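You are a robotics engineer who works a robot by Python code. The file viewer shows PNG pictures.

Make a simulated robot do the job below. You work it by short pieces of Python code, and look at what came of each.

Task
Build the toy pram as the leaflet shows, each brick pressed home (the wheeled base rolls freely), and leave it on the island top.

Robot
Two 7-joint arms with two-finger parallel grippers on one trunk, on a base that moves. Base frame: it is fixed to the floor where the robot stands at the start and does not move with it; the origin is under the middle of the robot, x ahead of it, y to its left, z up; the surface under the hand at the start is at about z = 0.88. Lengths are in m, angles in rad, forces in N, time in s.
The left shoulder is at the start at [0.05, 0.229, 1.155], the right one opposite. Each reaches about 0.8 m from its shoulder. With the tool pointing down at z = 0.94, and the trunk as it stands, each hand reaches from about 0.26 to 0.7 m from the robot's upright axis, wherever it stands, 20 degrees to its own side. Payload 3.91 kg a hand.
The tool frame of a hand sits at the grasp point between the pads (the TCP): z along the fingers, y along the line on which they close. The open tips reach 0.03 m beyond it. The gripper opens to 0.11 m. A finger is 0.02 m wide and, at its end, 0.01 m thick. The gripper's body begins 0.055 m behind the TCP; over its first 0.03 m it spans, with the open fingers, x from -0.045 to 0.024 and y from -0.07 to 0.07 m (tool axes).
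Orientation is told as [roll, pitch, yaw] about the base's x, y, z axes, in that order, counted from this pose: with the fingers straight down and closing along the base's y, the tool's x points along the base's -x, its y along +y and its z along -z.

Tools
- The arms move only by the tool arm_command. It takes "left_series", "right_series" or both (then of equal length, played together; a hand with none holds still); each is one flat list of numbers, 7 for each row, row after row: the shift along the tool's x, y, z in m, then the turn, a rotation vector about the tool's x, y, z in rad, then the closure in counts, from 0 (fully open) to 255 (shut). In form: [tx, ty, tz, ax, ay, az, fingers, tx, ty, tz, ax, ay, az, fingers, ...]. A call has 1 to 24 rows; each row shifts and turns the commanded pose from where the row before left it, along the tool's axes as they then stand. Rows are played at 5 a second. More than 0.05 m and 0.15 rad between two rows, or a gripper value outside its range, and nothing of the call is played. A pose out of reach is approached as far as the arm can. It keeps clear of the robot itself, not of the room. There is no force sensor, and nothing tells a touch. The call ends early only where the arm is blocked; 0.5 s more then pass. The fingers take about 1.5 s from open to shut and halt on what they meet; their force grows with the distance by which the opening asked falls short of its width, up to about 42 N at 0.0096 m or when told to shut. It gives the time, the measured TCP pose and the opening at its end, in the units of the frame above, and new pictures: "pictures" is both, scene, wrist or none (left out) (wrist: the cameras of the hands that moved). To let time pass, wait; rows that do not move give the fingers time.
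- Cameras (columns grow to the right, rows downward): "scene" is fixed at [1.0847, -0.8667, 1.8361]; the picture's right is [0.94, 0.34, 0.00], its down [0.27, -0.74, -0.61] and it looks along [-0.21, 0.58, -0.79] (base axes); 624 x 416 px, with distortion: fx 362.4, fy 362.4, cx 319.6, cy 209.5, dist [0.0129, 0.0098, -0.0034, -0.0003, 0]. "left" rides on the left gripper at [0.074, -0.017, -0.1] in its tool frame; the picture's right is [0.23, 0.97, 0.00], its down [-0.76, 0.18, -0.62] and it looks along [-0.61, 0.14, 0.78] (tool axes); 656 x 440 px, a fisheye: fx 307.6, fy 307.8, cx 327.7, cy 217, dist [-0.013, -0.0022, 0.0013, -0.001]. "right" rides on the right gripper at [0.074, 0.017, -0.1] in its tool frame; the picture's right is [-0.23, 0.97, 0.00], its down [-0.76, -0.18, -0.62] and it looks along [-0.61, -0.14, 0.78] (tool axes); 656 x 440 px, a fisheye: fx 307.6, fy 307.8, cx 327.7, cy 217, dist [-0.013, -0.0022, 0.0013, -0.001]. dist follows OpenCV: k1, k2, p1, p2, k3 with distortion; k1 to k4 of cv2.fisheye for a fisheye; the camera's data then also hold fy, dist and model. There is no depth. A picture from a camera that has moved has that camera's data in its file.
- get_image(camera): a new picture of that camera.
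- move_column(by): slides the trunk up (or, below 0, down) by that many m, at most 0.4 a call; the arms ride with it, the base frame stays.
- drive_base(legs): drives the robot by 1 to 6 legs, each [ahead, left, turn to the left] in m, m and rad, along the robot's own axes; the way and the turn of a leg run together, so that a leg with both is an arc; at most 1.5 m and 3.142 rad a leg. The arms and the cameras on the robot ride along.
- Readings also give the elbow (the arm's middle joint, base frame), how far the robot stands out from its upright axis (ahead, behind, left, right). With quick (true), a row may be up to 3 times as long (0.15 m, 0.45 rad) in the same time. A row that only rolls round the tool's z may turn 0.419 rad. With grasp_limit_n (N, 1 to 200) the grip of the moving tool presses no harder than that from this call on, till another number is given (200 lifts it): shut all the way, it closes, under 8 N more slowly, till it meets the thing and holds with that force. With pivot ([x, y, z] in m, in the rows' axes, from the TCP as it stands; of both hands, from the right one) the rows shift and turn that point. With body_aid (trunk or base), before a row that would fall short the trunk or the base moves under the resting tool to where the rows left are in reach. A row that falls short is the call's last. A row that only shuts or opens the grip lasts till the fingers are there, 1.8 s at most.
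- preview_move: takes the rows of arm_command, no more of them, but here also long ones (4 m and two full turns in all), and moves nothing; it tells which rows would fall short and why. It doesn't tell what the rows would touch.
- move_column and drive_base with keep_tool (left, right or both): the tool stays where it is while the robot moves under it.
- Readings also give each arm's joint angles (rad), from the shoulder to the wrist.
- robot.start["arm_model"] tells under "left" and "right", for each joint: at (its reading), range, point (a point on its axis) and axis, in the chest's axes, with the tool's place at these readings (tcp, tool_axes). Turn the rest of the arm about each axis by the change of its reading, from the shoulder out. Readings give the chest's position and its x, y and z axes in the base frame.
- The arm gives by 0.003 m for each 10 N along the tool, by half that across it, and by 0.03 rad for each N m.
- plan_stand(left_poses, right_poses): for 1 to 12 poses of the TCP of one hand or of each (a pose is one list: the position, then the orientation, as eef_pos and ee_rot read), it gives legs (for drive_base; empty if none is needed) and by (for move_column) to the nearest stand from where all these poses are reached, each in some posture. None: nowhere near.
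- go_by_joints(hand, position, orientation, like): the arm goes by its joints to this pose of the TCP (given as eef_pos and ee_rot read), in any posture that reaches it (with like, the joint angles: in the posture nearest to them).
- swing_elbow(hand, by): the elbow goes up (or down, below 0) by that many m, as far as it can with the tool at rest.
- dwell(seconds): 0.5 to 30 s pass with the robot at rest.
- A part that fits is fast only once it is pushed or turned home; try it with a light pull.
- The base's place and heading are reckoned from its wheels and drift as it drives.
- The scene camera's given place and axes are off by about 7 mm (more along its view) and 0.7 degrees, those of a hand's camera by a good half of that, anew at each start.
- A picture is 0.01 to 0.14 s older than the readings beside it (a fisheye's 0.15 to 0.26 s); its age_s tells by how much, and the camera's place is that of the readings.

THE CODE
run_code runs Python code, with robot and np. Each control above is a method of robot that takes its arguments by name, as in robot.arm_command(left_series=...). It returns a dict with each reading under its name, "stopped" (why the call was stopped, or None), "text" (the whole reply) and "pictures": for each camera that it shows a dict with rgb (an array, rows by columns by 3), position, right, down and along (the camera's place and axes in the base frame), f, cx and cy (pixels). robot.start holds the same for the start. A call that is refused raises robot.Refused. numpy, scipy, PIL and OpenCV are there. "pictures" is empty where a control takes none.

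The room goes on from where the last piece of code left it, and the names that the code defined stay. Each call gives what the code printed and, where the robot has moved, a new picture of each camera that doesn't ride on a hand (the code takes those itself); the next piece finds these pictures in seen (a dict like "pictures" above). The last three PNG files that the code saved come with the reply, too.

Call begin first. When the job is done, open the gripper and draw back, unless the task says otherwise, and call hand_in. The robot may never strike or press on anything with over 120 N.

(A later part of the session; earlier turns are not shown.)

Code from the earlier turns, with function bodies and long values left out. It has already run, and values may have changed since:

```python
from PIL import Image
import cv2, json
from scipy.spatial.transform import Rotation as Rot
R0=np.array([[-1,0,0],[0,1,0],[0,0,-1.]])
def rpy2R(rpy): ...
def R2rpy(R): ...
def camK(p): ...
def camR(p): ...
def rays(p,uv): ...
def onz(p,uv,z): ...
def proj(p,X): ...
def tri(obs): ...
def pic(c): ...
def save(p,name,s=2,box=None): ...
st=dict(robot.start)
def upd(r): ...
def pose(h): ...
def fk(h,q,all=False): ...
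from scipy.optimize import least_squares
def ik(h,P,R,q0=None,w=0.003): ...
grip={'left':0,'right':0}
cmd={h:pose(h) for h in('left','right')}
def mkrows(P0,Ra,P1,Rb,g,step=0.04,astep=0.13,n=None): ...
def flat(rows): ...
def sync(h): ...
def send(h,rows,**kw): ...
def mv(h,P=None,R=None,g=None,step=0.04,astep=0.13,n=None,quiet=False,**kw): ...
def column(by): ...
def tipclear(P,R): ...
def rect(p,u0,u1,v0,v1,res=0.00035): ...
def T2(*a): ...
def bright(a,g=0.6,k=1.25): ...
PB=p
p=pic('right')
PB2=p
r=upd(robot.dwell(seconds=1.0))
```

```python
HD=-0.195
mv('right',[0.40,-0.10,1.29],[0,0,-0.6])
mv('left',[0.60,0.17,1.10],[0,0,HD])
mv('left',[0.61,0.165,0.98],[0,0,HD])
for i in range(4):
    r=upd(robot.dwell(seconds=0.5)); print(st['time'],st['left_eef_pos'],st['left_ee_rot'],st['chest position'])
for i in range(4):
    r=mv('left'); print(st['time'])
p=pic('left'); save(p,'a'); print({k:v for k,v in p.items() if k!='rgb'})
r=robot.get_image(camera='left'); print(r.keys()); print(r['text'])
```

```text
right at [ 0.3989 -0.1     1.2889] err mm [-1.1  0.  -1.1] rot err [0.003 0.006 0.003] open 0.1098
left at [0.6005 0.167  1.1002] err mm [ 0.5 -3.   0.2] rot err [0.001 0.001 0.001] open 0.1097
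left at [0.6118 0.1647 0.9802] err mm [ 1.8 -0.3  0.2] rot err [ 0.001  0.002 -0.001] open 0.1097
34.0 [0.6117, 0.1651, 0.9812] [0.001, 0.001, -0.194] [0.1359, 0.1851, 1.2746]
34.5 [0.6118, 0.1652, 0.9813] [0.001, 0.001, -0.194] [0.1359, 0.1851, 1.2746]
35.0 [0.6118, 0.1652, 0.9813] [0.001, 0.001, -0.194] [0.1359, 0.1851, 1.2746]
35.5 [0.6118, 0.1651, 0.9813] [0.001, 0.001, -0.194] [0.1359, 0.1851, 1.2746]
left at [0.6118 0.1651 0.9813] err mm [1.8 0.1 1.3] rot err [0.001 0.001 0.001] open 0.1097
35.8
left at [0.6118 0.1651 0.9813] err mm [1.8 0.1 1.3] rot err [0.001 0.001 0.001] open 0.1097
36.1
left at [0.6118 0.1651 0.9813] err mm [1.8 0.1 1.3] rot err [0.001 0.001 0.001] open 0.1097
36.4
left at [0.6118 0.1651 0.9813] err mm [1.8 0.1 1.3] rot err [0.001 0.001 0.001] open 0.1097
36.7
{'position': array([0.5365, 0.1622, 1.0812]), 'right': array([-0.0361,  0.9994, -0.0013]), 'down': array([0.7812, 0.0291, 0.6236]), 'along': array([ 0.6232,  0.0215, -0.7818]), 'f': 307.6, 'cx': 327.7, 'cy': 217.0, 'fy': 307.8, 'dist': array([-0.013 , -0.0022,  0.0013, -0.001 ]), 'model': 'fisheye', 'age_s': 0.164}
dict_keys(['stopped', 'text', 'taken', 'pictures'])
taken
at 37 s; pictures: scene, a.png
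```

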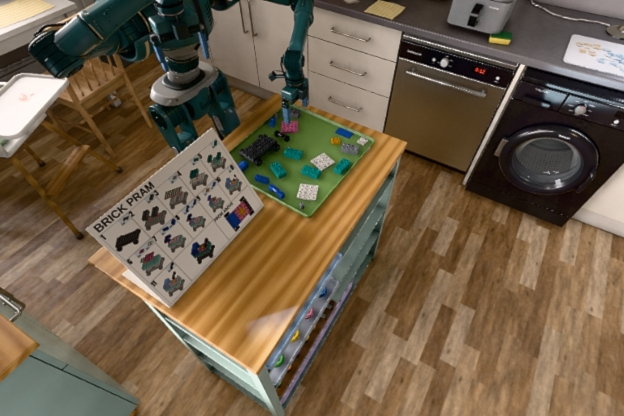

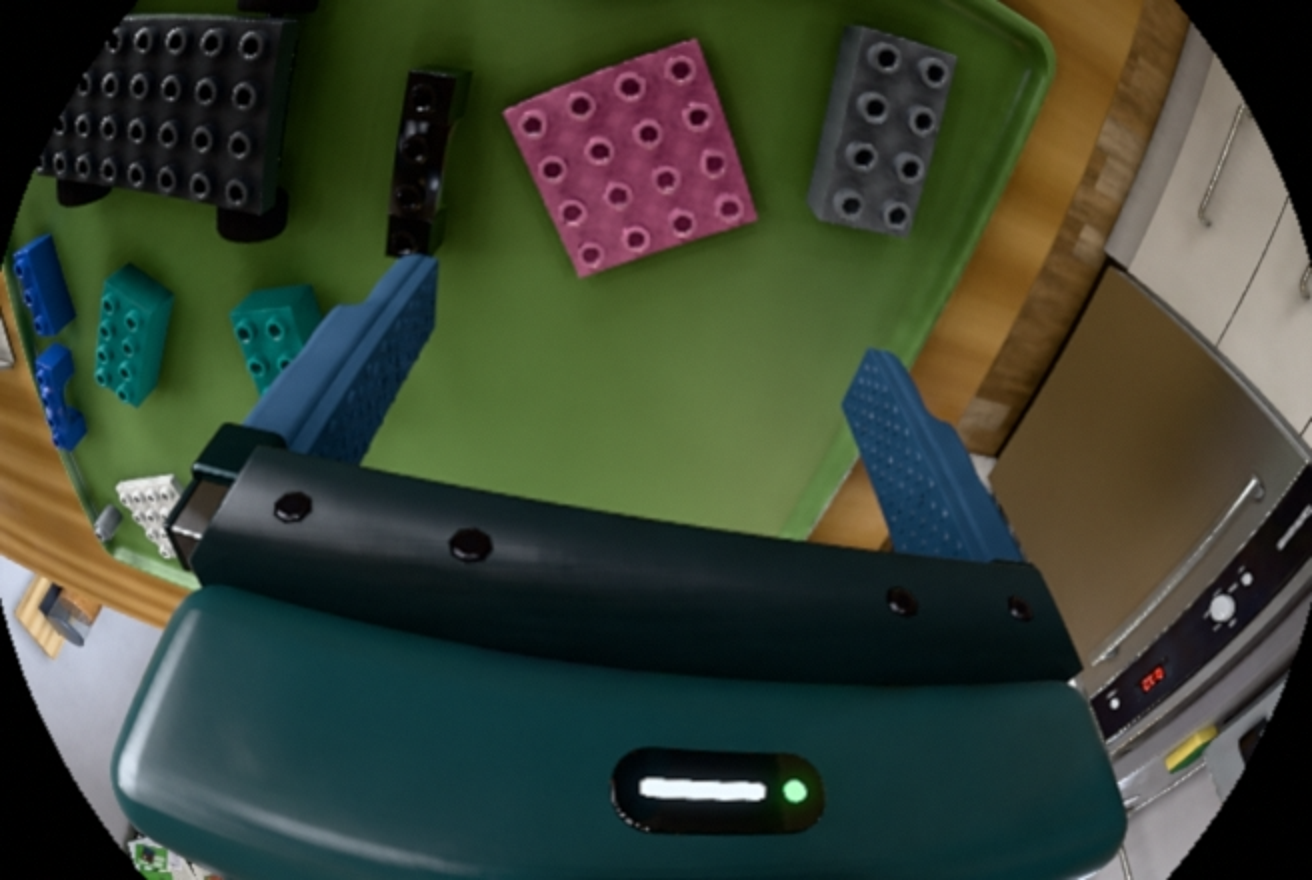

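```python
def settle(t=0.8): return upd(robot.dwell(seconds=t))
def snap(h,wait=0.8):
    if wait: settle(wait)
    p=pic(h); p['hand']=h; p['tcp']=pose(h); p['open']=st[h+'_opening']; p['q']=np.array(st[h+'_joint angles']); p['t']=st['time']
    return p
pink0=onz(p,[(632/2,165/2)],0.89)[0]; print(pink0, st['left_joint angles'])
def tipz(P,R): return min((P+R@np.array([x,y,z]))[2] for x in(-.01,.01) for y in(-.065,.065) for z in(0.03,))
def Ryt(yaw,pitch=0,roll=0): return Rot.from_euler('z',yaw).as_matrix()@Rot.from_euler('xy',[roll,pitch]).as_matrix()@R0
plan=[(-0.2,0,0,(0.0,0,0.07)),(-0.2,0.4,0,(-0.01,0,0.08)),(-0.2,-0.3,0,(-0.02,0.0,0.08)),(0.3,0,0.3,(0.0,0.01,0.10)),(0.3,0,-0.3,(0.0,-0.01,0.10)),(0.8,0,0,(-0.04,0,0.16)),(1.37,0,0,(0,0,0.07)),(1.37,0.4,0,(-0.02,0,0.08)),(1.37,-0.3,0,(0.01,0,0.08)),(2.1,0,0,(0.02,0.05,0.09)),(2.94,0,0,(0,0,0.07)),(2.94,0.4,0,(-0.02,0,0.08)),(2.94,0,0.3,(0,-0.03,0.13)),(3.7,0,0,(0,0,0.09)),(4.3,0,0,(0,0,0.07))]
q=st['left_joint angles'];CP=[]
for yaw,pt,ro,off in plan:
    R=Ryt(yaw,pt,ro);P=pink0-R@np.array(off);q,e=ik('left',P,R,q);CP.append((P,R));print(P,round(tipz(P,R),3),q,round(e,4))
```

```text
[0.5825 0.1563 0.89  ] [1.463, 0.407, -1.752, 1.56, -1.67, 1.346, -1.967]
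[0.5825 0.1563 0.96  ] 0.93 [ 1.4268  0.3926 -1.7807  1.6332 -1.7249  1.317  -1.8723] 0.0
[0.604  0.152  0.9676] 0.936 [ 1.3544  0.2324 -1.6547  1.1399 -1.3927  1.6097 -2.243 ] 0.0001
[0.5406 0.1648 0.9605] 0.929 [ 1.2576  0.4826 -1.6877  1.9916 -2.2358  1.4481 -1.5625] 0.0001
[0.5941 0.119  0.9826] 0.935 [ 1.2863  0.0972 -1.5131  1.2433 -1.8271  1.8067 -1.4981] 0.0001
[0.571  0.1937 0.9826] 0.935 [ 1.0741  0.7026 -1.3437  1.9487 -1.9925  1.3125 -1.4475] 0.0001
[0.5547 0.1276 1.05  ] 1.02 [ 1.2779  0.3257 -1.3362  1.7323 -1.8261  1.7467 -0.7955] 0.0
[0.5825 0.1563 0.96  ] 0.93 [ 1.1032  0.3931 -1.3628  1.6336 -1.9987  1.6125 -0.3906] 0.0
[0.5851 0.1688 0.9715] 0.94 [ 0.9593  0.6066 -1.1803  1.7449 -1.8395  1.3232 -0.5768] 0.0
[0.5797 0.1425 0.9694] 0.938 [ 1.1936  0.1939 -1.4766  1.4803 -2.0328  1.8407 -0.3167] 0.0
[0.6156 0.1988 0.98  ] 0.95 [ 1.0714  0.4817 -1.2264  1.6285 -2.0056  1.6831  0.1983] 0.0
[0.5825 0.1563 0.96  ] 0.93 [ 0.9365  0.3415 -1.1433  1.6335 -2.1623  1.76    1.0965] 0.0
[0.57   0.1589 0.9715] 0.94 [ 0.876   0.4392 -1.2439  1.9578 -2.5481  1.6771  1.2806] 0.0
[0.5845 0.1659 1.0231] 0.975 [ 0.8892  0.4668 -0.9134  1.7861 -1.9713  1.6878  1.0392] 0.0
[0.5825 0.1563 0.98  ] 0.95 [ 0.8617  0.286  -0.9861  1.658  -2.2552  1.8956  1.8021] 0.0
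[0.5825 0.1563 0.96  ] 0.93 [ 0.7551  0.2335 -0.892   1.6332 -2.3933  1.9207  2.3144] 0.0
at 37 s; pictures: none, as the robot has not moved
```

```python
CL=[]
for P,R in CP:
    r=mv('left',P,R,quiet=True)
    s=snap('left');CL.append(s)
    print(np.round((s['tcp'][0]-P)*1000,1),np.round(Rot.from_matrix(s['tcp'][1]@R.T).as_rotvec(),3),s['q'],st['left_elbow'],st['chest position'])
    if r['stopped']: break
def mosaic(ims,cols,name,s=1):
    h,w=ims[0].shape[:2];rows=(len(ims)+cols-1)//cols
    M=np.zeros((rows*h,cols*w,3),np.uint8)
    for i,a in enumerate(ims): M[i//cols*h:i//cols*h+a.shape[0],i%cols*w:i%cols*w+a.shape[1]]=a
    save(M,name,s)
mosaic([s['rgb'][:280,80:580] for s in CL],3,'a')
```

```text
[ 3.  -1.3  0.7] [ 0.     0.    -0.004] [ 1.426  0.386 -1.778  1.618 -1.721  1.316 -1.885] [0.5347, 0.4415, 1.2299] [0.1359, 0.1851, 1.2746]
[ 1.4 -0.7  1.6] [-0.002 -0.003 -0.   ] [ 1.379  0.227 -1.693  1.134 -1.36   1.588 -2.251] [0.5314, 0.3951, 1.212] [0.1359, 0.1851, 1.2746]
[1.5 1.1 1.5] [-0.002 -0.001 -0.004] [ 1.473  0.442 -1.908  1.993 -2.129  1.286 -1.452] [0.5326, 0.4597, 1.2354] [0.1351, 0.186, 1.272]
[-0.4  2.6  0.9] [-0.003  0.003 -0.002] [ 1.459  0.093 -1.763  1.251 -1.583  1.641 -1.477] [0.5323, 0.3511, 1.2321] [0.1351, 0.186, 1.272]
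[ 1.  -0.6  1. ] [-0.004  0.001 -0.002] [ 1.37   0.712 -1.686  1.944 -1.868  1.101 -1.367] [0.5033, 0.5381, 1.2204] [0.1351, 0.1861, 1.272]
[0.3 0.3 2.5] [ 0.001 -0.001 -0.007] [ 1.52   0.344 -1.606  1.728 -1.627  1.525 -0.766] [0.5376, 0.4262, 1.2578] [0.1351, 0.186, 1.272]
[-0.3 -1.   2.3] [ 0.002 -0.001 -0.003] [ 1.37   0.394 -1.7    1.63  -1.775  1.382 -0.312] [0.5306, 0.4435, 1.2134] [0.1348, 0.1853, 1.2754]
[0.5 1.2 2.1] [-0.002 -0.004 -0.003] [ 1.248  0.654 -1.555  1.747 -1.662  1.086 -0.532] [0.5029, 0.5238, 1.1948] [0.1348, 0.1854, 1.2754]
[ 1.  -0.9  2.3] [-0.003  0.001 -0.004] [ 1.426  0.18  -1.772  1.475 -1.768  1.621 -0.25 ] [0.5367, 0.3763, 1.2256] [0.1348, 0.1853, 1.2754]
[ 0.1 -0.7  1.3] [-0.004  0.003 -0.005] [ 1.365  0.517 -1.62   1.621 -1.754  1.426  0.269] [0.5234, 0.4811, 1.2151] [0.1348, 0.1854, 1.2754]
[ 0.6 -1.4  0.9] [-0.005  0.    -0.001] [ 1.302  0.405 -1.613  1.63  -1.827  1.436  1.241] [0.5275, 0.446, 1.1942] [0.1353, 0.185, 1.2734]
[-1.8 -1.6  1.7] [-0.005  0.005  0.001] [ 1.311  0.471 -1.709  1.957 -2.286  1.412  1.58 ] [0.5201, 0.4668, 1.198] [0.1353, 0.185, 1.2734]
[-0.3 -3.3  0.8] [-0.001 -0.001  0.004] [ 1.34   0.607 -1.494  1.782 -1.646  1.279  1.147] [0.5132, 0.5093, 1.2131] [0.1346, 0.1854, 1.2728]
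[ 0.4 -0.   2. ] [-0.001  0.     0.   ] [ 1.335  0.41  -1.592  1.655 -1.796  1.477  2.011] [0.5274, 0.4491, 1.2067] [0.1346, 0.1853, 1.2728]
[-0.3 -1.4 -0.5] [ 0.001  0.001 -0.006] [ 1.272  0.401 -1.58   1.627 -1.854  1.463  2.588] [0.5241, 0.445, 1.189] [0.1357, 0.1871, 1.2737]
at 71 s; pictures: scene, a.png
```

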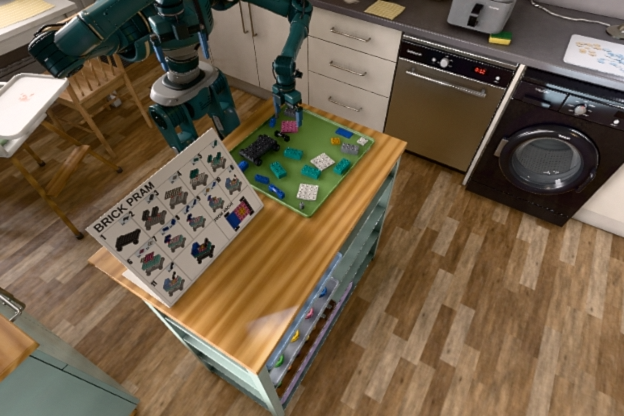

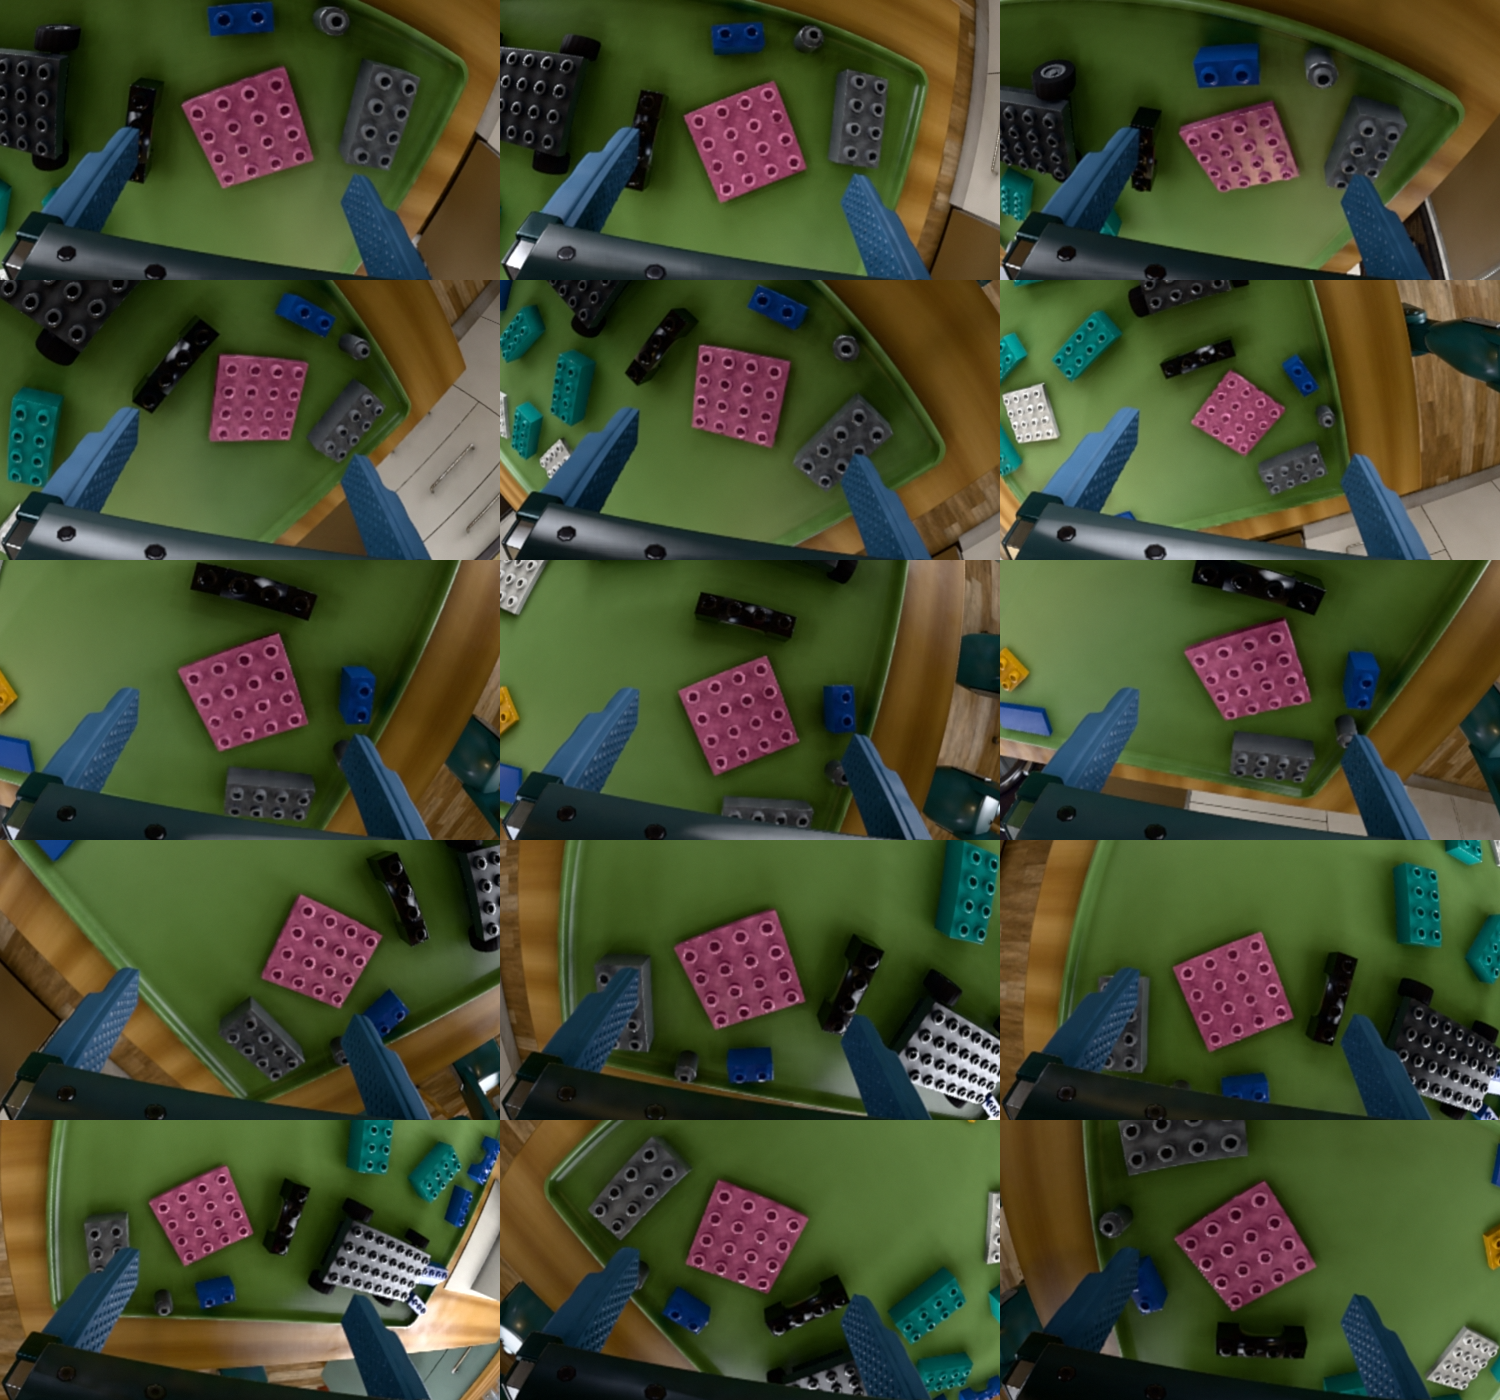

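```python
save(bright(CL[2]['rgb'],0.7,1.1),'a',4,(230,20,540,230))
save(bright(CL[14]['rgb'],0.7,1.1),'b',4,(150,0,460,250))
save(bright(CL[3]['rgb'],0.5,1.5),'c',4,(60,0,370,230))
```

```text
at 71 s; pictures: a.png, b.png, c.png
```

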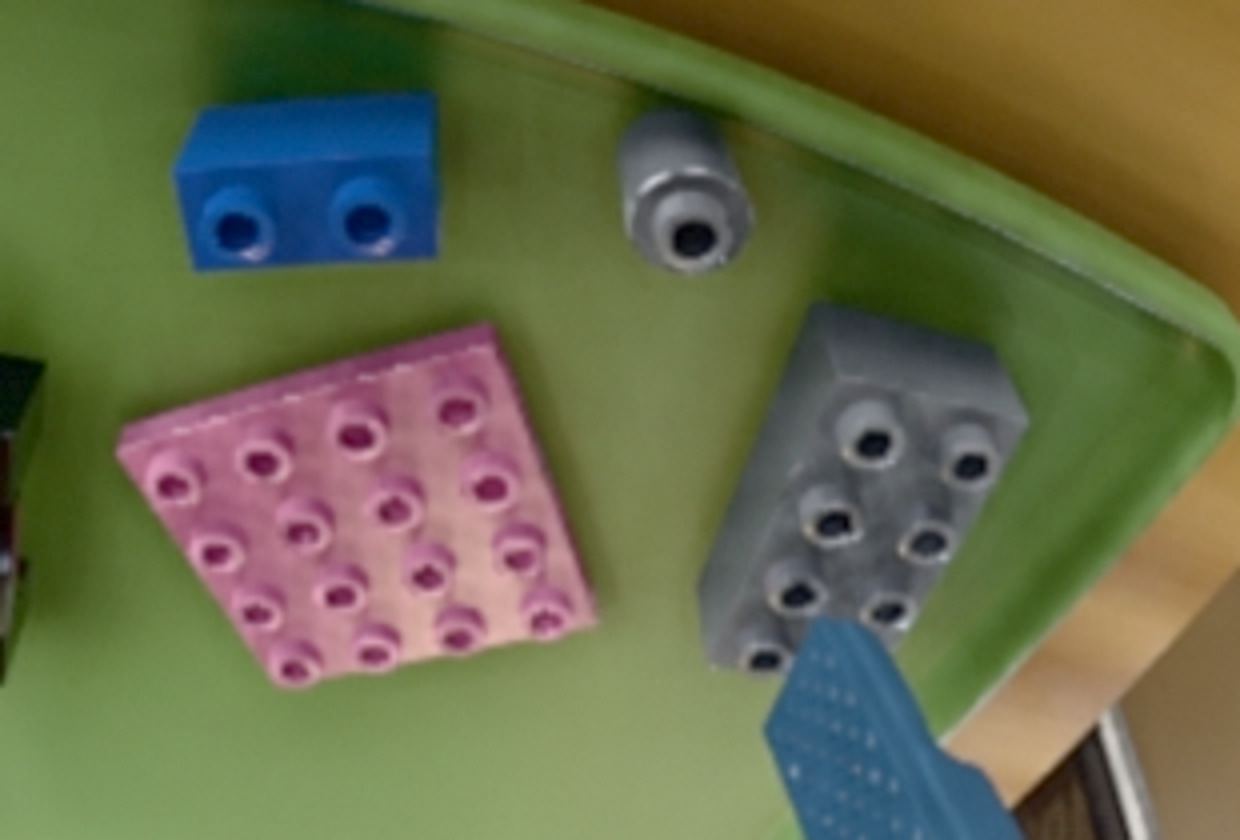

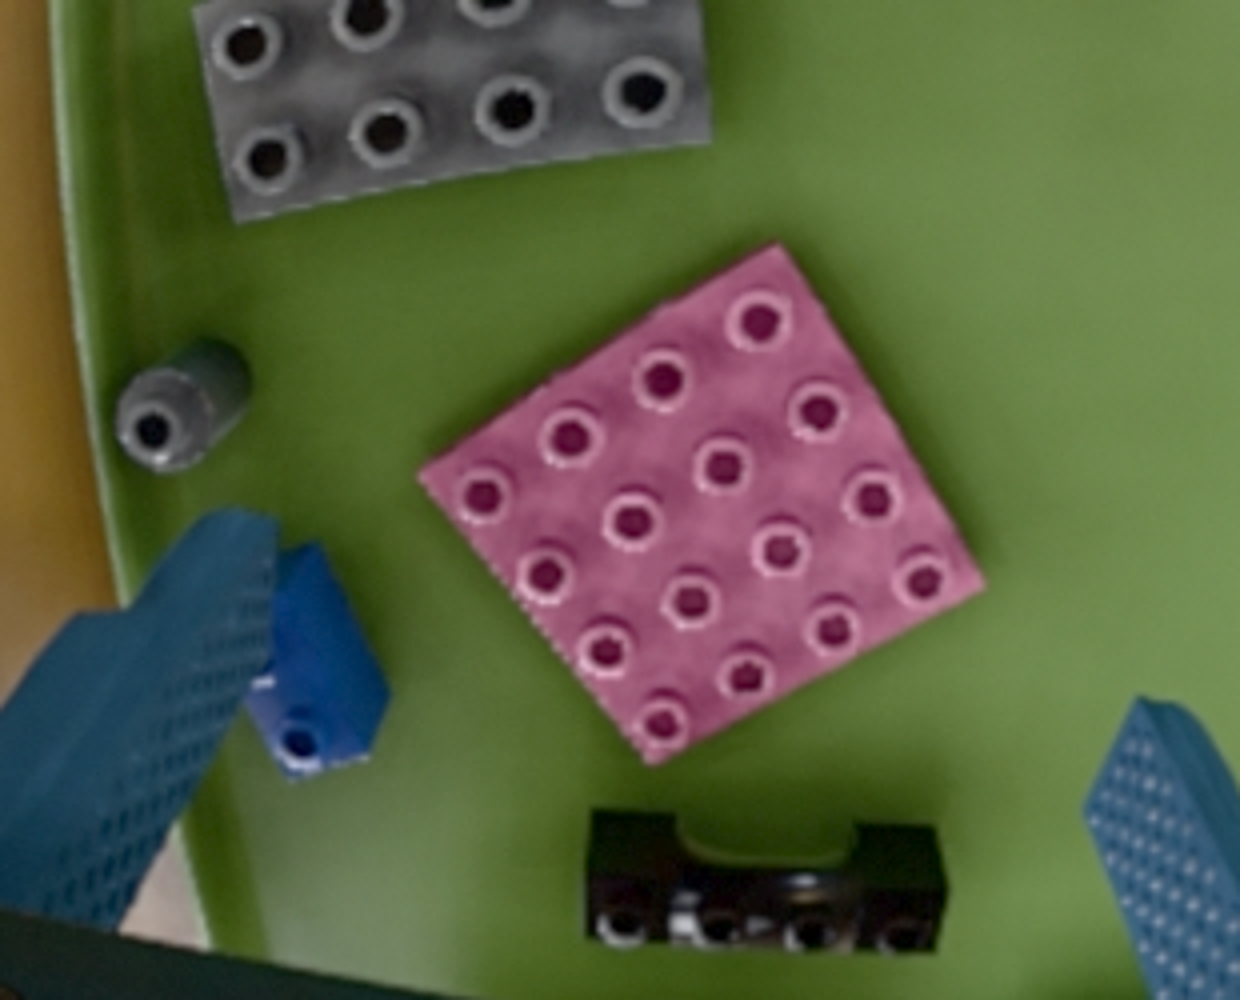

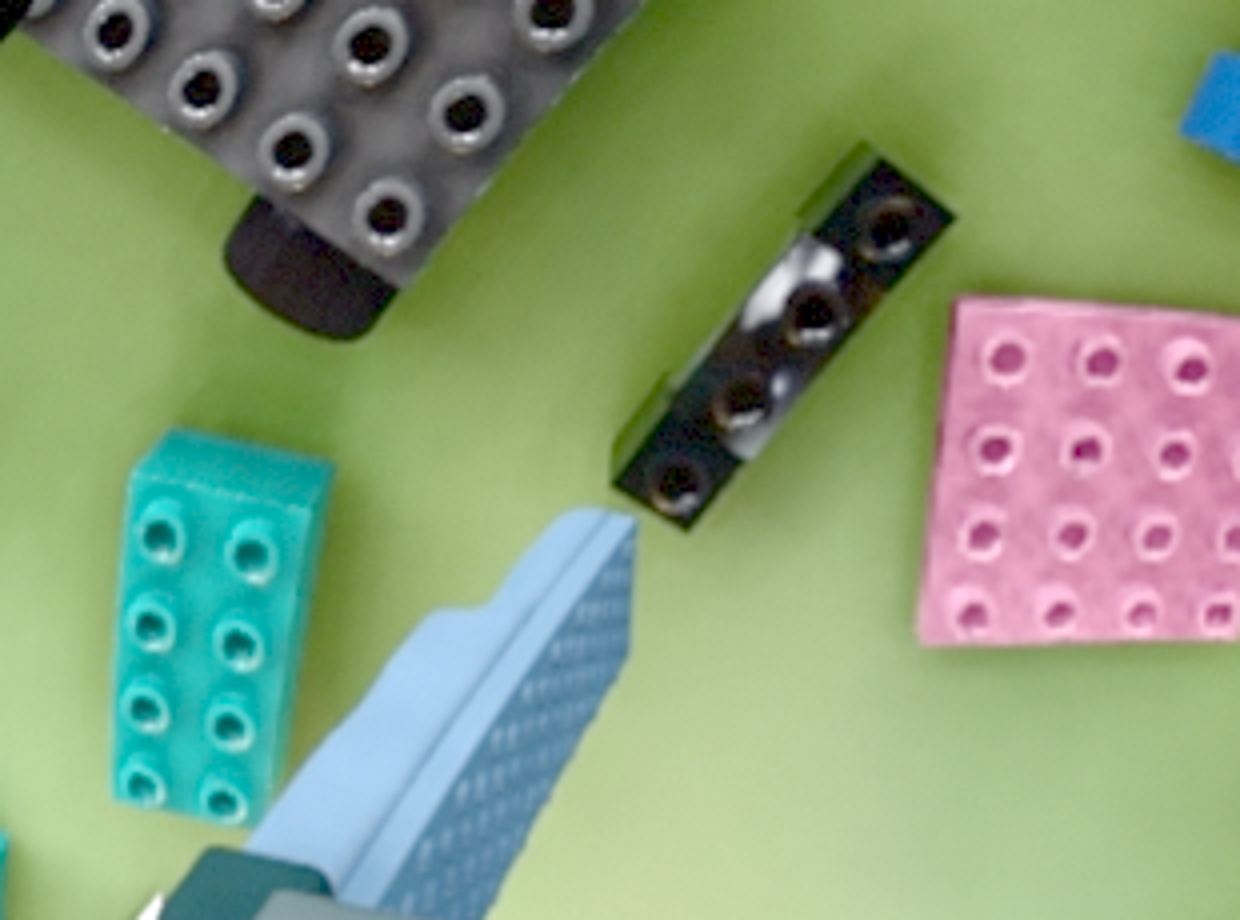

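```python
from scipy import ndimage as ndi
PITCH=0.016
def Rz(a): return Rot.from_euler('z',a).as_matrix()
def sample(p,X,img=None):
    sh=X.shape[:-1]; uv=proj(p,X.reshape(-1,3)).astype(np.float32)
    return cv2.remap(p['rgb'] if img is None else img,uv[:,0].reshape(sh),uv[:,1].reshape(sh),cv2.INTER_CUBIC)
def topview(p,c,z,half=0.1,res=0.00025,yaw=0,grid=0.02,g=0.7):
    # picture up = +x (turned by yaw), picture left = +y
    n=int(2*half/res); k=(np.arange(n)-n/2+.5)*res
    a,b=np.meshgrid(-k,-k,indexing='ij'); R=Rz(yaw)
    X=np.array([c[0],c[1],z])+a[...,None]*R[:,0]+b[...,None]*R[:,1]
    im=np.ascontiguousarray(bright(sample(p,X),g,1.1))
    if grid:
        for t in np.arange(-half,half+1e-9,grid):
            i=int(round(n/2-t/res))
            cv2.line(im,(0,i),(12,i),(255,255,0),1);cv2.line(im,(i,0),(i,12),(255,255,0),1)
            cv2.putText(im,'%.3f'%(c[0]+t),(14,i+4),0,0.4,(255,255,0));cv2.putText(im,'%.3f'%(c[1]+t),(i-20,26),0,0.4,(255,255,0))
    return im
save(topview(CL[5],(0.58,0.1),0.90,0.2,0.0004,grid=0.04),'a',1)
save(topview(CL[12],(0.58,0.1),0.90,0.2,0.0004,grid=0.04),'b',1)
```

```text
at 71 s; pictures: a.png, b.png
```

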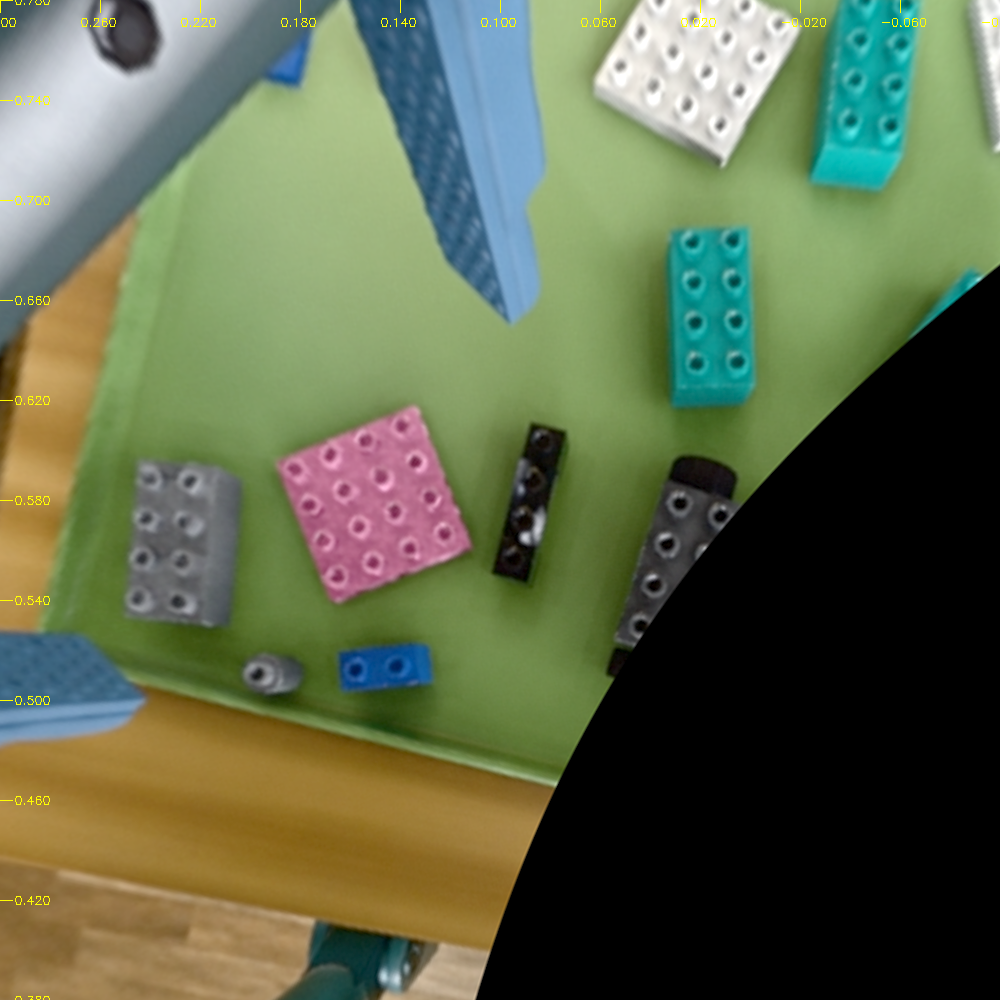

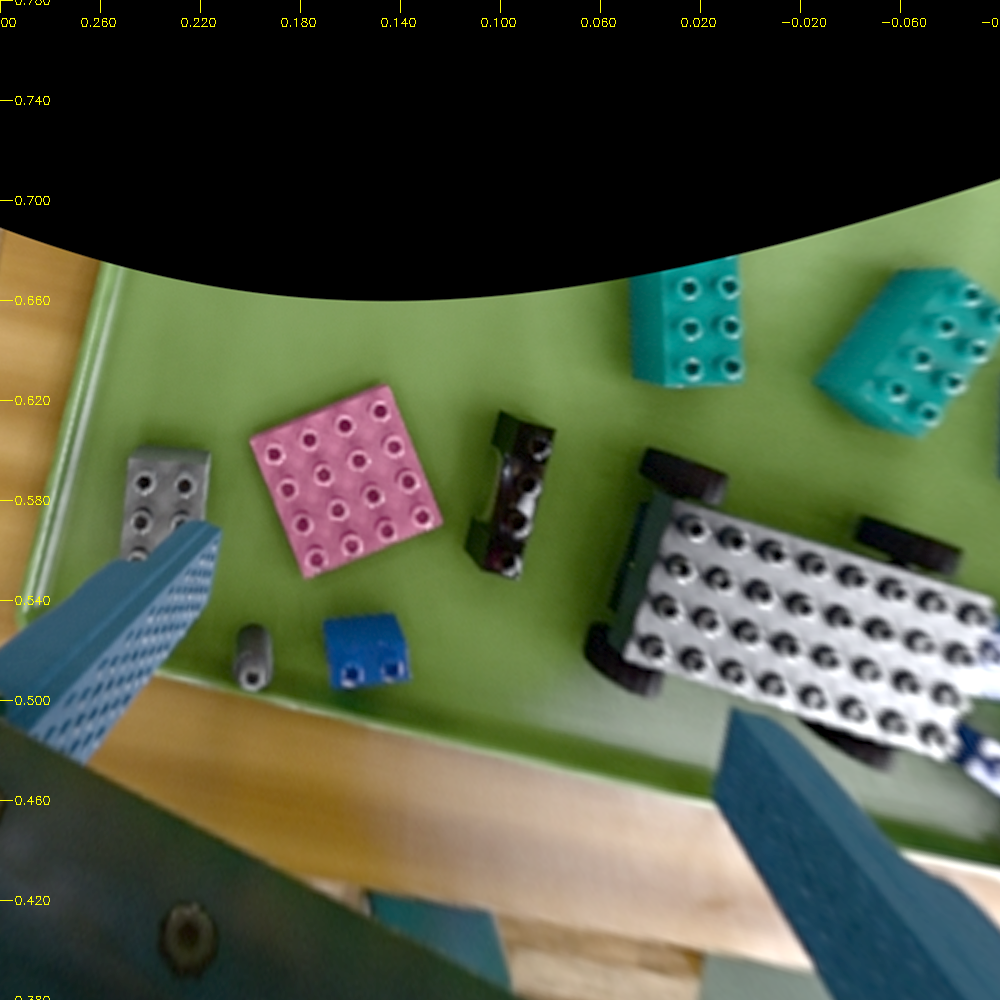

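```python
NOM={}
for h,sg in(('left',-1),('right',1)):
    if h=='left': Rm=Rot.from_matrix([s['tcp'][1].T@camR(s) for s in CL]).mean().as_matrix(); tm=np.mean([s['tcp'][1].T@(s['position']-s['tcp'][0]) for s in CL],0)
    else:
        M=np.diag([1,-1,1]); Rm=M@NOM['left'][0]@np.diag([-1,1,1]); tm=M@NOM['left'][1]
    NOM[h]=(Rm,tm); print(h,Rm,tm)
print(np.array([s['tcp'][1].T@(s['position']-s['tcp'][0]) for s in CL]).std(0))
CAL={h:(NOM[h][0].copy(),NOM[h][1].copy()) for h in NOM}
def toolpose(p):
    Rm,tm=NOM[p['hand']]; U,_,Vt=np.linalg.svd(camR(p)); R=U@Vt@Rm.T
    return np.array(p['position'])-R@tm,R
def withcam(p,Rc,c):
    q=dict(p);q['position']=c;q['right'],q['down'],q['along']=Rc.T;return q
def fix(p,tp=None):
    P,R=p.get('tool') if tp is None else tp; Rm,tm=CAL[p['hand']]
    return withcam(p,R@Rm,P+R@tm)
for s in CL: s['tool']=toolpose(s)
def gmask(p):
    if 'mask' in p: return p['mask']
    Rm,tm=CAL[p['hand']]; q=withcam(p,Rm,tm); m=np.ones((440,656),np.uint8)
    for sg in(-1,1):
        o=p['open']/2
        pts=[(x,sg*(o+y),z) for x in(-.0115,.0115) for y,z in((-.001,.031),(.010,.031),(.013,.0),(.019,-.005),(.022,-.06),(-.001,-.06),(-.001,0),(-.001,-.03))]
        cv2.fillConvexPoly(m,cv2.convexHull(proj(q,pts).round().astype(np.int32)),0)
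    poly=np.array([(0,240),(95,215),(130,218),(330,252),(515,278),(656,300),(656,440),(0,440)])
    if p['hand']=='right': poly[:,0]=656-poly[:,0]; poly[:,1]+=4
    cv2.fillPoly(m,[poly.astype(np.int32)],0)
    yy,xx=np.mgrid[:440,:656]; m[np.hypot(xx-p['cx'],yy-p['cy'])>322]=0
    m[:2]=0
    p['mask']=m; return m
RES=0.00025
def kern(r0=2.2,r1=2.9,r2=4.1):
    k=np.arange(-20,21)*RES*1000; r=np.hypot(*np.meshgrid(k,k))
    a=np.clip((r0-r)/0.5+.5,0,1); b=np.clip((r-r1)/.5+.5,0,1)*np.clip((r2-r)/.5+.5,0,1)
    return (b/b.sum()-a/a.sum()).astype(np.float32)
KER=kern()
def lum(p):
    if 'lum' not in p: p['lum']=np.log(p['rgb'].astype(np.float32).mean(2)+12)
    return p['lum']
def grid(nx,ny): return np.array([((i-(nx-1)/2)*PITCH,(j-(ny-1)/2)*PITCH,0) for i in range(nx) for j in range(ny)])
def respmap(p,c,R,hx,hy,use_mask=True):
    kx=np.arange(-int(hx/RES),int(hx/RES)+1)*RES; ky=np.arange(-int(hy/RES),int(hy/RES)+1)*RES
    a,b=np.meshgrid(kx,ky,indexing='ij'); X=c+a[...,None]*R[:,0]+b[...,None]*R[:,1]
    uv=proj(p,X.reshape(-1,3)).astype(np.float32); u=uv[:,0].reshape(a.shape); v=uv[:,1].reshape(a.shape)
    im=cv2.remap(lum(p),u,v,cv2.INTER_CUBIC,borderMode=cv2.BORDER_REPLICATE)
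    m=cv2.remap(gmask(p) if use_mask else np.ones((440,656),np.uint8),u,v,cv2.INTER_NEAREST)
    m=cv2.erode(m,cv2.getStructuringElement(cv2.MORPH_ELLIPSE,(29,29)))
    return np.minimum(cv2.filter2D(im,-1,KER),5)*m,m,kx,ky
def findstuds(p,c,R,L,sr=0.006,ya=0.06,loc=0.0015,thr=0.12,use_mask=True):
    # L: stud tops in object frame (same z), c,R: object's pose. returns indices, pixels, scores
    c=c+R[:,2]*L[0,2]
    M,m,kx,ky=respmap(p,c,R,abs(L[:,0]).max()*(1+ya)+abs(L[:,1]).max()*ya+sr+0.008,abs(L[:,1]).max()*(1+ya)+abs(L[:,0]).max()*ya+sr+0.008,use_mask)
    n=int(sr/RES); best=(-9,)
    Mc=np.minimum(M,0.6)
    for a in (np.arange(-ya,ya+1e-9,0.015) if ya else [0]):
        Q=L@Rz(a).T; I=np.round(Q[:,0]/RES).astype(int)+len(kx)//2; J=np.round(Q[:,1]/RES).astype(int)+len(ky)//2
        S=sum(Mc[i-n:i+n+1,j-n:j+n+1] for i,j in zip(I,J)); k=np.unravel_index(S.argmax(),S.shape)
        if S[k]>best[0]: best=(S[k],I+k[0]-n,J+k[1]-n)
    out=[];w=int(loc/RES)
    for k,(i,j) in enumerate(zip(best[1],best[2])):
        Wn=M[i-w:i+w+1,j-w:j+w+1]; a,b=np.unravel_index(Wn.argmax(),Wn.shape); ii,jj=i-w+a,j-w+b
        if Wn.max()<thr or a in(0,2*w) or b in(0,2*w) or m[ii-1:ii+2,jj-1:jj+2].min()==0: continue
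        da=(M[ii-1,jj]-M[ii+1,jj])/(2*(M[ii-1,jj]-2*M[ii,jj]+M[ii+1,jj])); db=(M[ii,jj-1]-M[ii,jj+1])/(2*(M[ii,jj-1]-2*M[ii,jj]+M[ii,jj+1]))
        X=c+R[:,0]*(kx[ii]+da*RES)+R[:,1]*(ky[jj]+db*RES)
        out.append((k,*proj(p,X)[0],Wn.max()))
    return np.array(out).reshape(-1,4)
objs={'pink':([0.583,0.156,0.888],0.39,4,4),'grey1':([0.563,0.236,0.901],-0.07,4,2),'teal1':([0.659,0.015,0.901],0.03,4,2),'b12':([0.513,0.151,0.901],0.07,1,2),'base':([0.529,-0.028,0.908],-0.30,4,8)}
def detect_all(S,objs,sr=0.007):
    D=[]
    for vi,s in enumerate(S):
        q=fix(s)
        for k,(c,yaw,nx,ny) in objs.items():
            o=findstuds(q,np.array(c),Rz(yaw),grid(nx,ny),sr=sr)
            if len(o)>=max(2,nx*ny//4) or (k=='base' and len(o)>=4): D.append((vi,k,o))
    return D
D=detect_all(CL,objs)
ims=[]
for vi,s in enumerate(CL):
    im=bright(s['rgb'],0.7,1.1).copy(); im[gmask(fix(s))==0]//=2
    for v,k,o in D:
        if v==vi:
            for r in o: cv2.circle(im,(int(r[1]*16),int(r[2]*16)),24,(255,255,0),-1,cv2.LINE_AA,4)
    ims.append(im[:280,80:580])
mosaic(ims,3,'a')
```

```text
left [[ 0.2275 -0.7616 -0.6068]
 [ 0.9738  0.1781  0.1417]
 [ 0.0002 -0.6231  0.7821]] [ 0.0737 -0.0174 -0.0996]
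right [[-0.2275 -0.7616 -0.6068]
 [ 0.9738 -0.1781 -0.1417]
 [-0.0002 -0.6231  0.7821]] [ 0.0737  0.0174 -0.0996]
[0.0013 0.0008 0.0009]
at 71 s; pictures: a.png
```

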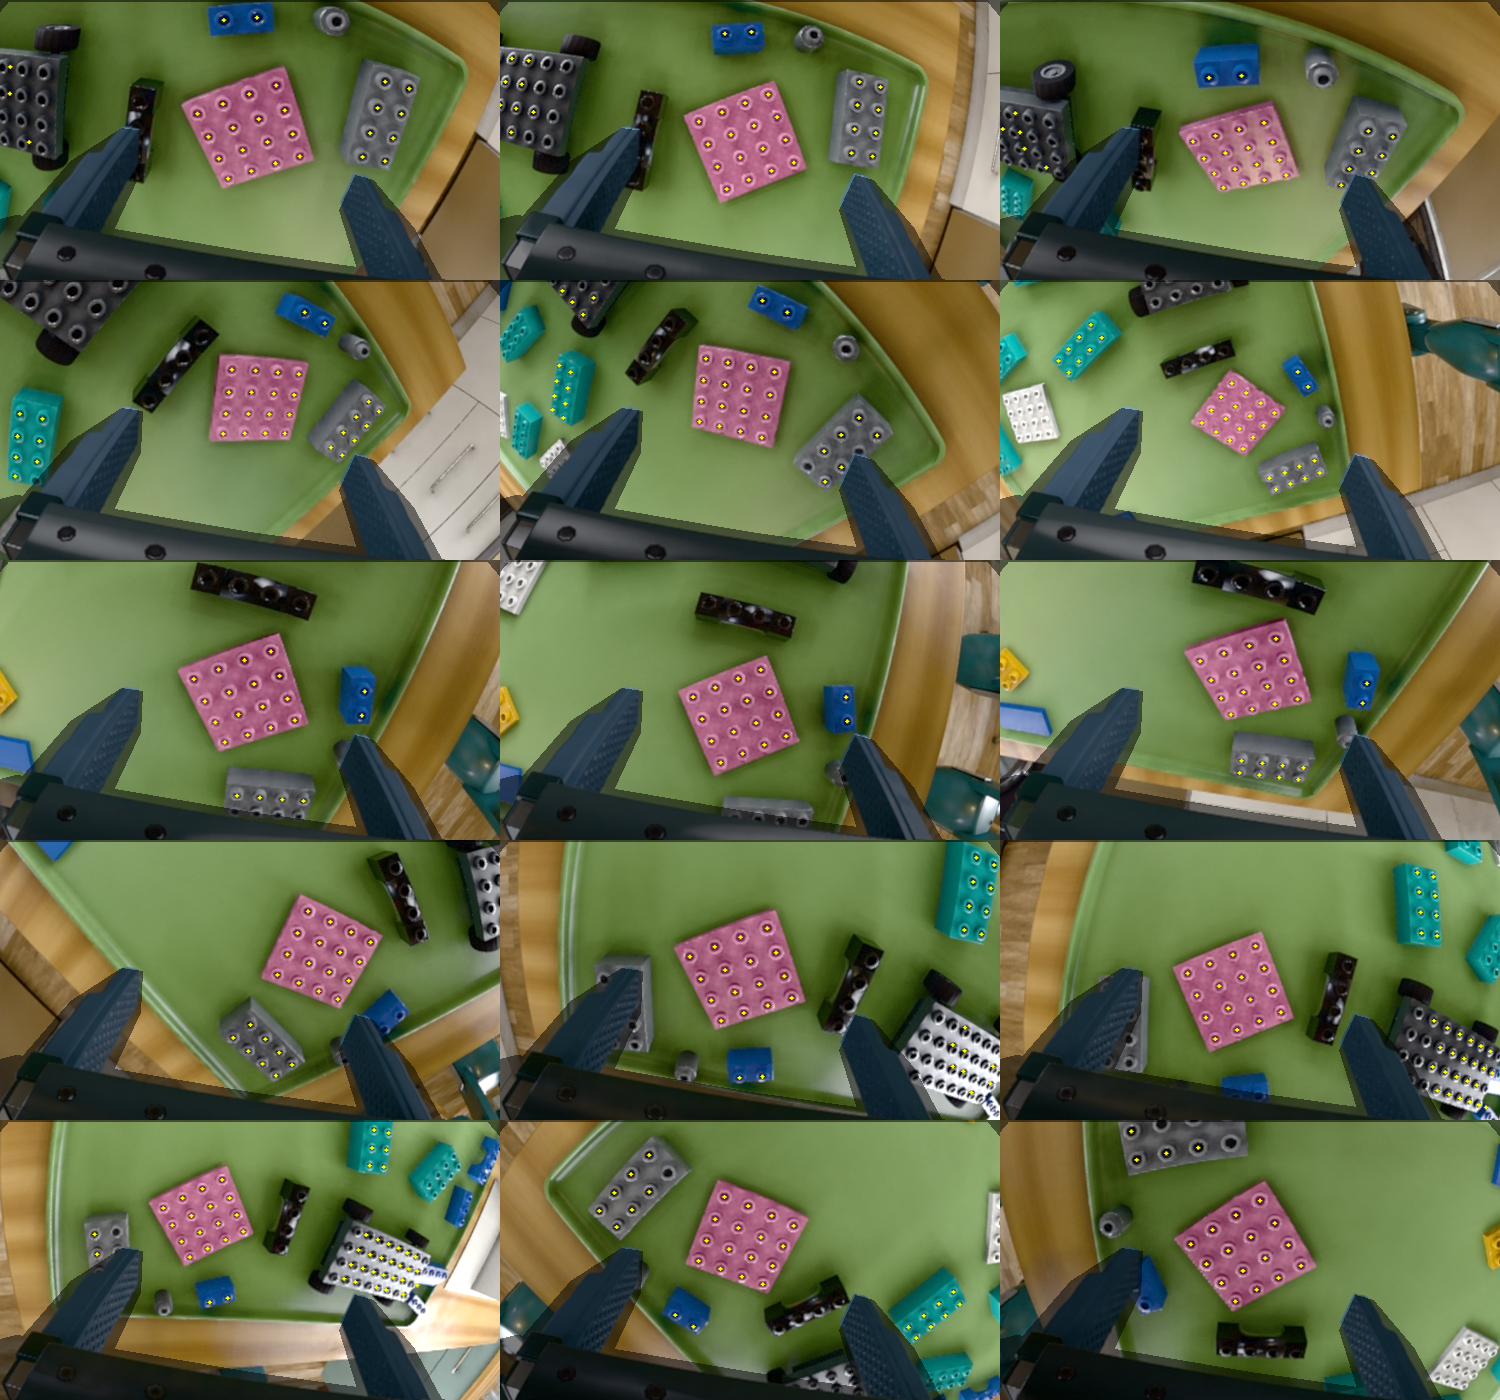

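```python
def rv(v): return Rot.from_rotvec(v).as_matrix()
def bundle(S,D,objs,h,sp=0.0007,sr=0.002,fixpitch=False):
    names=[k for k in objs if any(d[1]==k for d in D)]
    x0=np.r_[np.zeros(6),1.0,np.concatenate([np.r_[objs[k][0],objs[k][1]] for k in names]),np.zeros(6*len(S))]
    no=7+4*len(names); Rm0,tm0=CAL[h]
    def unp(x):
        Rm=rv(x[3:6])@Rm0; tm=tm0+x[:3]; tps=[(s['tool'][0]+x[no+6*i:no+6*i+3],rv(x[no+6*i+3:no+6*i+6])@s['tool'][1]) for i,s in enumerate(S)]
        return Rm,tm,tps
    def f(x,raw=False):
        Rm,tm,tps=unp(x); r=[]
        for vi,k,o in D:
            P,R=tps[vi]; q=withcam(S[vi],R@Rm,P+R@tm); j=7+4*names.index(k)
            X=grid(*objs[k][2:])[o[:,0].astype(int)]*x[6]@Rz(x[j+3]).T+x[j:j+3]
            r.append((proj(q,X)-o[:,1:3]).ravel())
        if raw: return r
        r=np.concatenate(r)/0.3; r=np.sign(r)*np.sqrt(2*1.5**2*(np.sqrt(1+(r/1.5)**2)-1))
        d=x[no:].reshape(-1,6)
        return np.r_[r,(d[:,:3]/sp).ravel(),(d[:,3:]/sr).ravel(),(x[6]-1)*(1e5 if fixpitch else 1)]
    s=least_squares(f,x0,x_scale=0.001,max_nfev=25); x=s.x
    cov=np.linalg.inv(s.jac.T@s.jac); sd=np.sqrt(np.diag(cov))
    Rm,tm,tps=unp(x); rr=f(x,True)
    print('mount',tm,'d mm',(tm-NOM[h][1])*1000,'sd',sd[:3]*1000,'rot',Rot.from_matrix(Rm@NOM[h][0].T).as_rotvec(),sd[3:6]); print('pitch',x[6]*PITCH*1000,sd[6]*16)
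    o2=dict(objs)
    for i,k in enumerate(names):
        j=7+4*i; o2[k]=(x[j:j+3],x[j+3],*objs[k][2:]); e=np.concatenate([r for r,d in zip(rr,D) if d[1]==k]); print(k,x[j:j+4],'n',len(e)//2,'med px',np.median(abs(e)).round(3),'rms',np.sqrt((e**2).mean()).round(3))
    return (Rm,tm),o2,tps
cal,objs,tps=bundle(CL,[d for d in D if d[1]!='base'],objs,'left')
CAL['left']=cal
for s,t,(P,R) in zip(CL,tps,CP):
    print('vis-cam',np.round((t[0]-s['tool'][0])*1000,1),np.round(Rot.from_matrix(t[1]@s['tool'][1].T).as_rotvec()*1000,1),'vis-read',np.round((t[0]-s['tcp'][0])*1000,1),'vis-cmd',np.round((t[0]-P)*1000,1),np.round(Rot.from_matrix(t[1]@R.T).as_rotvec()*1000,1))
```

```text
mount [ 0.0741 -0.0171 -0.1054] d mm [ 0.4029  0.2106 -5.7923] sd [0.5435 0.4121 1.3074] rot [-0.0058 -0.0026  0.0003] [0.001  0.0011 0.004 ]
pitch 16.09190092803672 0.09566148655482631
pink [0.582  0.1581 0.8945 0.3804] n 240 med px 0.082 rms 0.133
grey1 [ 0.5635  0.2357  0.9074 -0.0911] n 78 med px 0.082 rms 0.149
teal1 [0.6576 0.0161 0.9076 0.0371] n 53 med px 0.05 rms 0.086
b12 [0.5125 0.151  0.9074 0.1007] n 24 med px 0.104 rms 0.139
vis-cam [-0.   0.3 -1.5] [ 0.  -0.6  0.2] vis-read [-1.2  0.8 -0.7] vis-cmd [ 1.8 -0.5 -0. ] [-1.7  0.7 -2.7]
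vis-cam [-0.6  0.5  0.7] [-0.2 -0.1  1.2] vis-read [-1.3  0.2 -0.4] vis-cmd [ 0.1 -0.5  1.3] [-2.4 -3.4 -1.7]
vis-cam [-0.3 -0.6 -0.1] [-1.1 -0.7  1.4] vis-read [-1.5 -0.4 -0.4] vis-cmd [-0.1  0.7  1.1] [-2.  -0.1 -2.1]
vis-cam [-0.6 -0.2  0.5] [ 0.6 -0.5 -1.7] vis-read [-0.5 -0.2  0.5] vis-cmd [-0.9  2.5  1.4] [-2.3  2.4 -1.4]
vis-cam [ 0.  -0.2  0.3] [ 0.5  1.6 -0.1] vis-read [-0.7  0.3  0.1] vis-cmd [ 0.4 -0.3  1.2] [-3.4  1.3 -1.7]
vis-cam [0.5 0.5 0.1] [-0.5 -1.   0. ] vis-read [-1.3 -0.2  0.4] vis-cmd [-1.   0.   2.9] [-0.6 -0.6 -5.8]
vis-cam [ 0.5 -0.3 -0. ] [-0.1 -0.3  0.2] vis-read [-0.5  0.6 -0.2] vis-cmd [-0.9 -0.4  2.1] [ 4.1 -1.8 -3.4]
vis-cam [-0.2  0.8 -0.8] [ 0.5 -0.2 -0.5] vis-read [-1.3  0.3 -0.5] vis-cmd [-0.8  1.5  1.6] [ 0.7 -6.2 -3.7]
vis-cam [0.2 0.2 0.3] [0.2 0.3 0.3] vis-read [-0.5  0.8 -0.1] vis-cmd [ 0.4 -0.2  2.2] [-2.8  3.5 -2.7]
vis-cam [-0.4 -0.3  0.4] [-0.3 -0.5 -0.3] vis-read [-0.1  1.  -0.6] vis-cmd [-0.   0.2  0.7] [-3.1  3.6 -5.4]
vis-cam [ 0.5  1.  -1.8] [ 1.  -0.6  0.1] vis-read [-1.1  1.   0.5] vis-cmd [-0.5 -0.4  1.4] [-4.8 -0.3 -0.6]
vis-cam [-0.8  0.3  0.2] [ 0.4  0.2 -0.6] vis-read [-0.5  0.2  0.3] vis-cmd [-2.3 -1.4  2. ] [-3.   5.3 -1.9]
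vis-cam [ 0.7 -0.8  0.1] [-0.5 -0.7  0.7] vis-read [-0.9  1.5  0.6] vis-cmd [-1.2 -1.8  1.4] [-2.4 -3.3  3.4]
vis-cam [0.8 0.1 0.7] [-0.1 -1.1 -1.4] vis-read [-1.5 -0.3 -0.7] vis-cmd [-1.2 -0.3  1.3] [ 1.6 -2.2  0.3]
vis-cam [-0.2 -1.2  0.8] [-0.5 -0.6  0.2] vis-read [-0.8  0.8  0.7] vis-cmd [-1.1 -0.7  0.2] [ 1.5  1.2 -4.6]
at 71 s; pictures: none, as the robot has not moved
```

```python
def snap(h,wait=0.8):
    if wait: settle(wait)
    p=pic(h); p['hand']=h; p['tcp']=pose(h); p['open']=st[h+'_opening']; p['q']=np.array(st[h+'_joint angles']); p['t']=st['time']; p['cmd']=cmd[h]
    p['camtool']=toolpose(p)
    # mean of the two noisy pose sources
    p['tool']=((p['camtool'][0]+p['tcp'][0])/2,Rot.from_matrix([p['camtool'][1],p['tcp'][1]]).mean().as_matrix())
    return p
def setgrip(h,g,**kw):
    grip[h]=g; return upd(robot.arm_command(**{h+'_series':[0,0,0,0,0,0,g]},**kw))
mv('left',[0.64,0.16,1.0],Ryt(2.0),quiet=True)
mv('left',[0.67,0.15,0.96],Ryt(0.0))
FL=[]
for g in(0,80,160,215,255):
    setgrip('left',g); s=snap('left',0.5); FL.append(s); print(g,s['open'])
def fingerover(s,sc=4,box=(180,100,480,240)):
    Rm,tm=CAL[s['hand']]; q=withcam(s,Rm,tm)
    im=np.array(Image.fromarray(bright(s['rgb'],0.7,1.1)).crop(box).resize(((box[2]-box[0])*sc,(box[3]-box[1])*sc),Image.BICUBIC))
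    for sg in(-1,1):
        for x in(-.01,.01):
            for z in(0.03,0.02,0.01,0):
                u=(proj(q,[(x,sg*s['open']/2,z)])[0]+.5-box[:2])*sc; cv2.circle(im,(int(u[0]),int(u[1])),2,(255,0,0),-1)
    return im
mosaic([fingerover(s) for s in FL[:3]],1,'a');mosaic([fingerover(s) for s in FL[3:]],1,'b')
```

```text
left at [0.6696 0.1486 0.9612] err mm [-0.4 -1.4  1.2] rot err [-0.004 -0.002 -0.006] open 0.1097
0 0.1097
80 0.0752
160 0.0409
215 0.0171
255 0.0
at 84 s; pictures: scene, a.png, b.png
```

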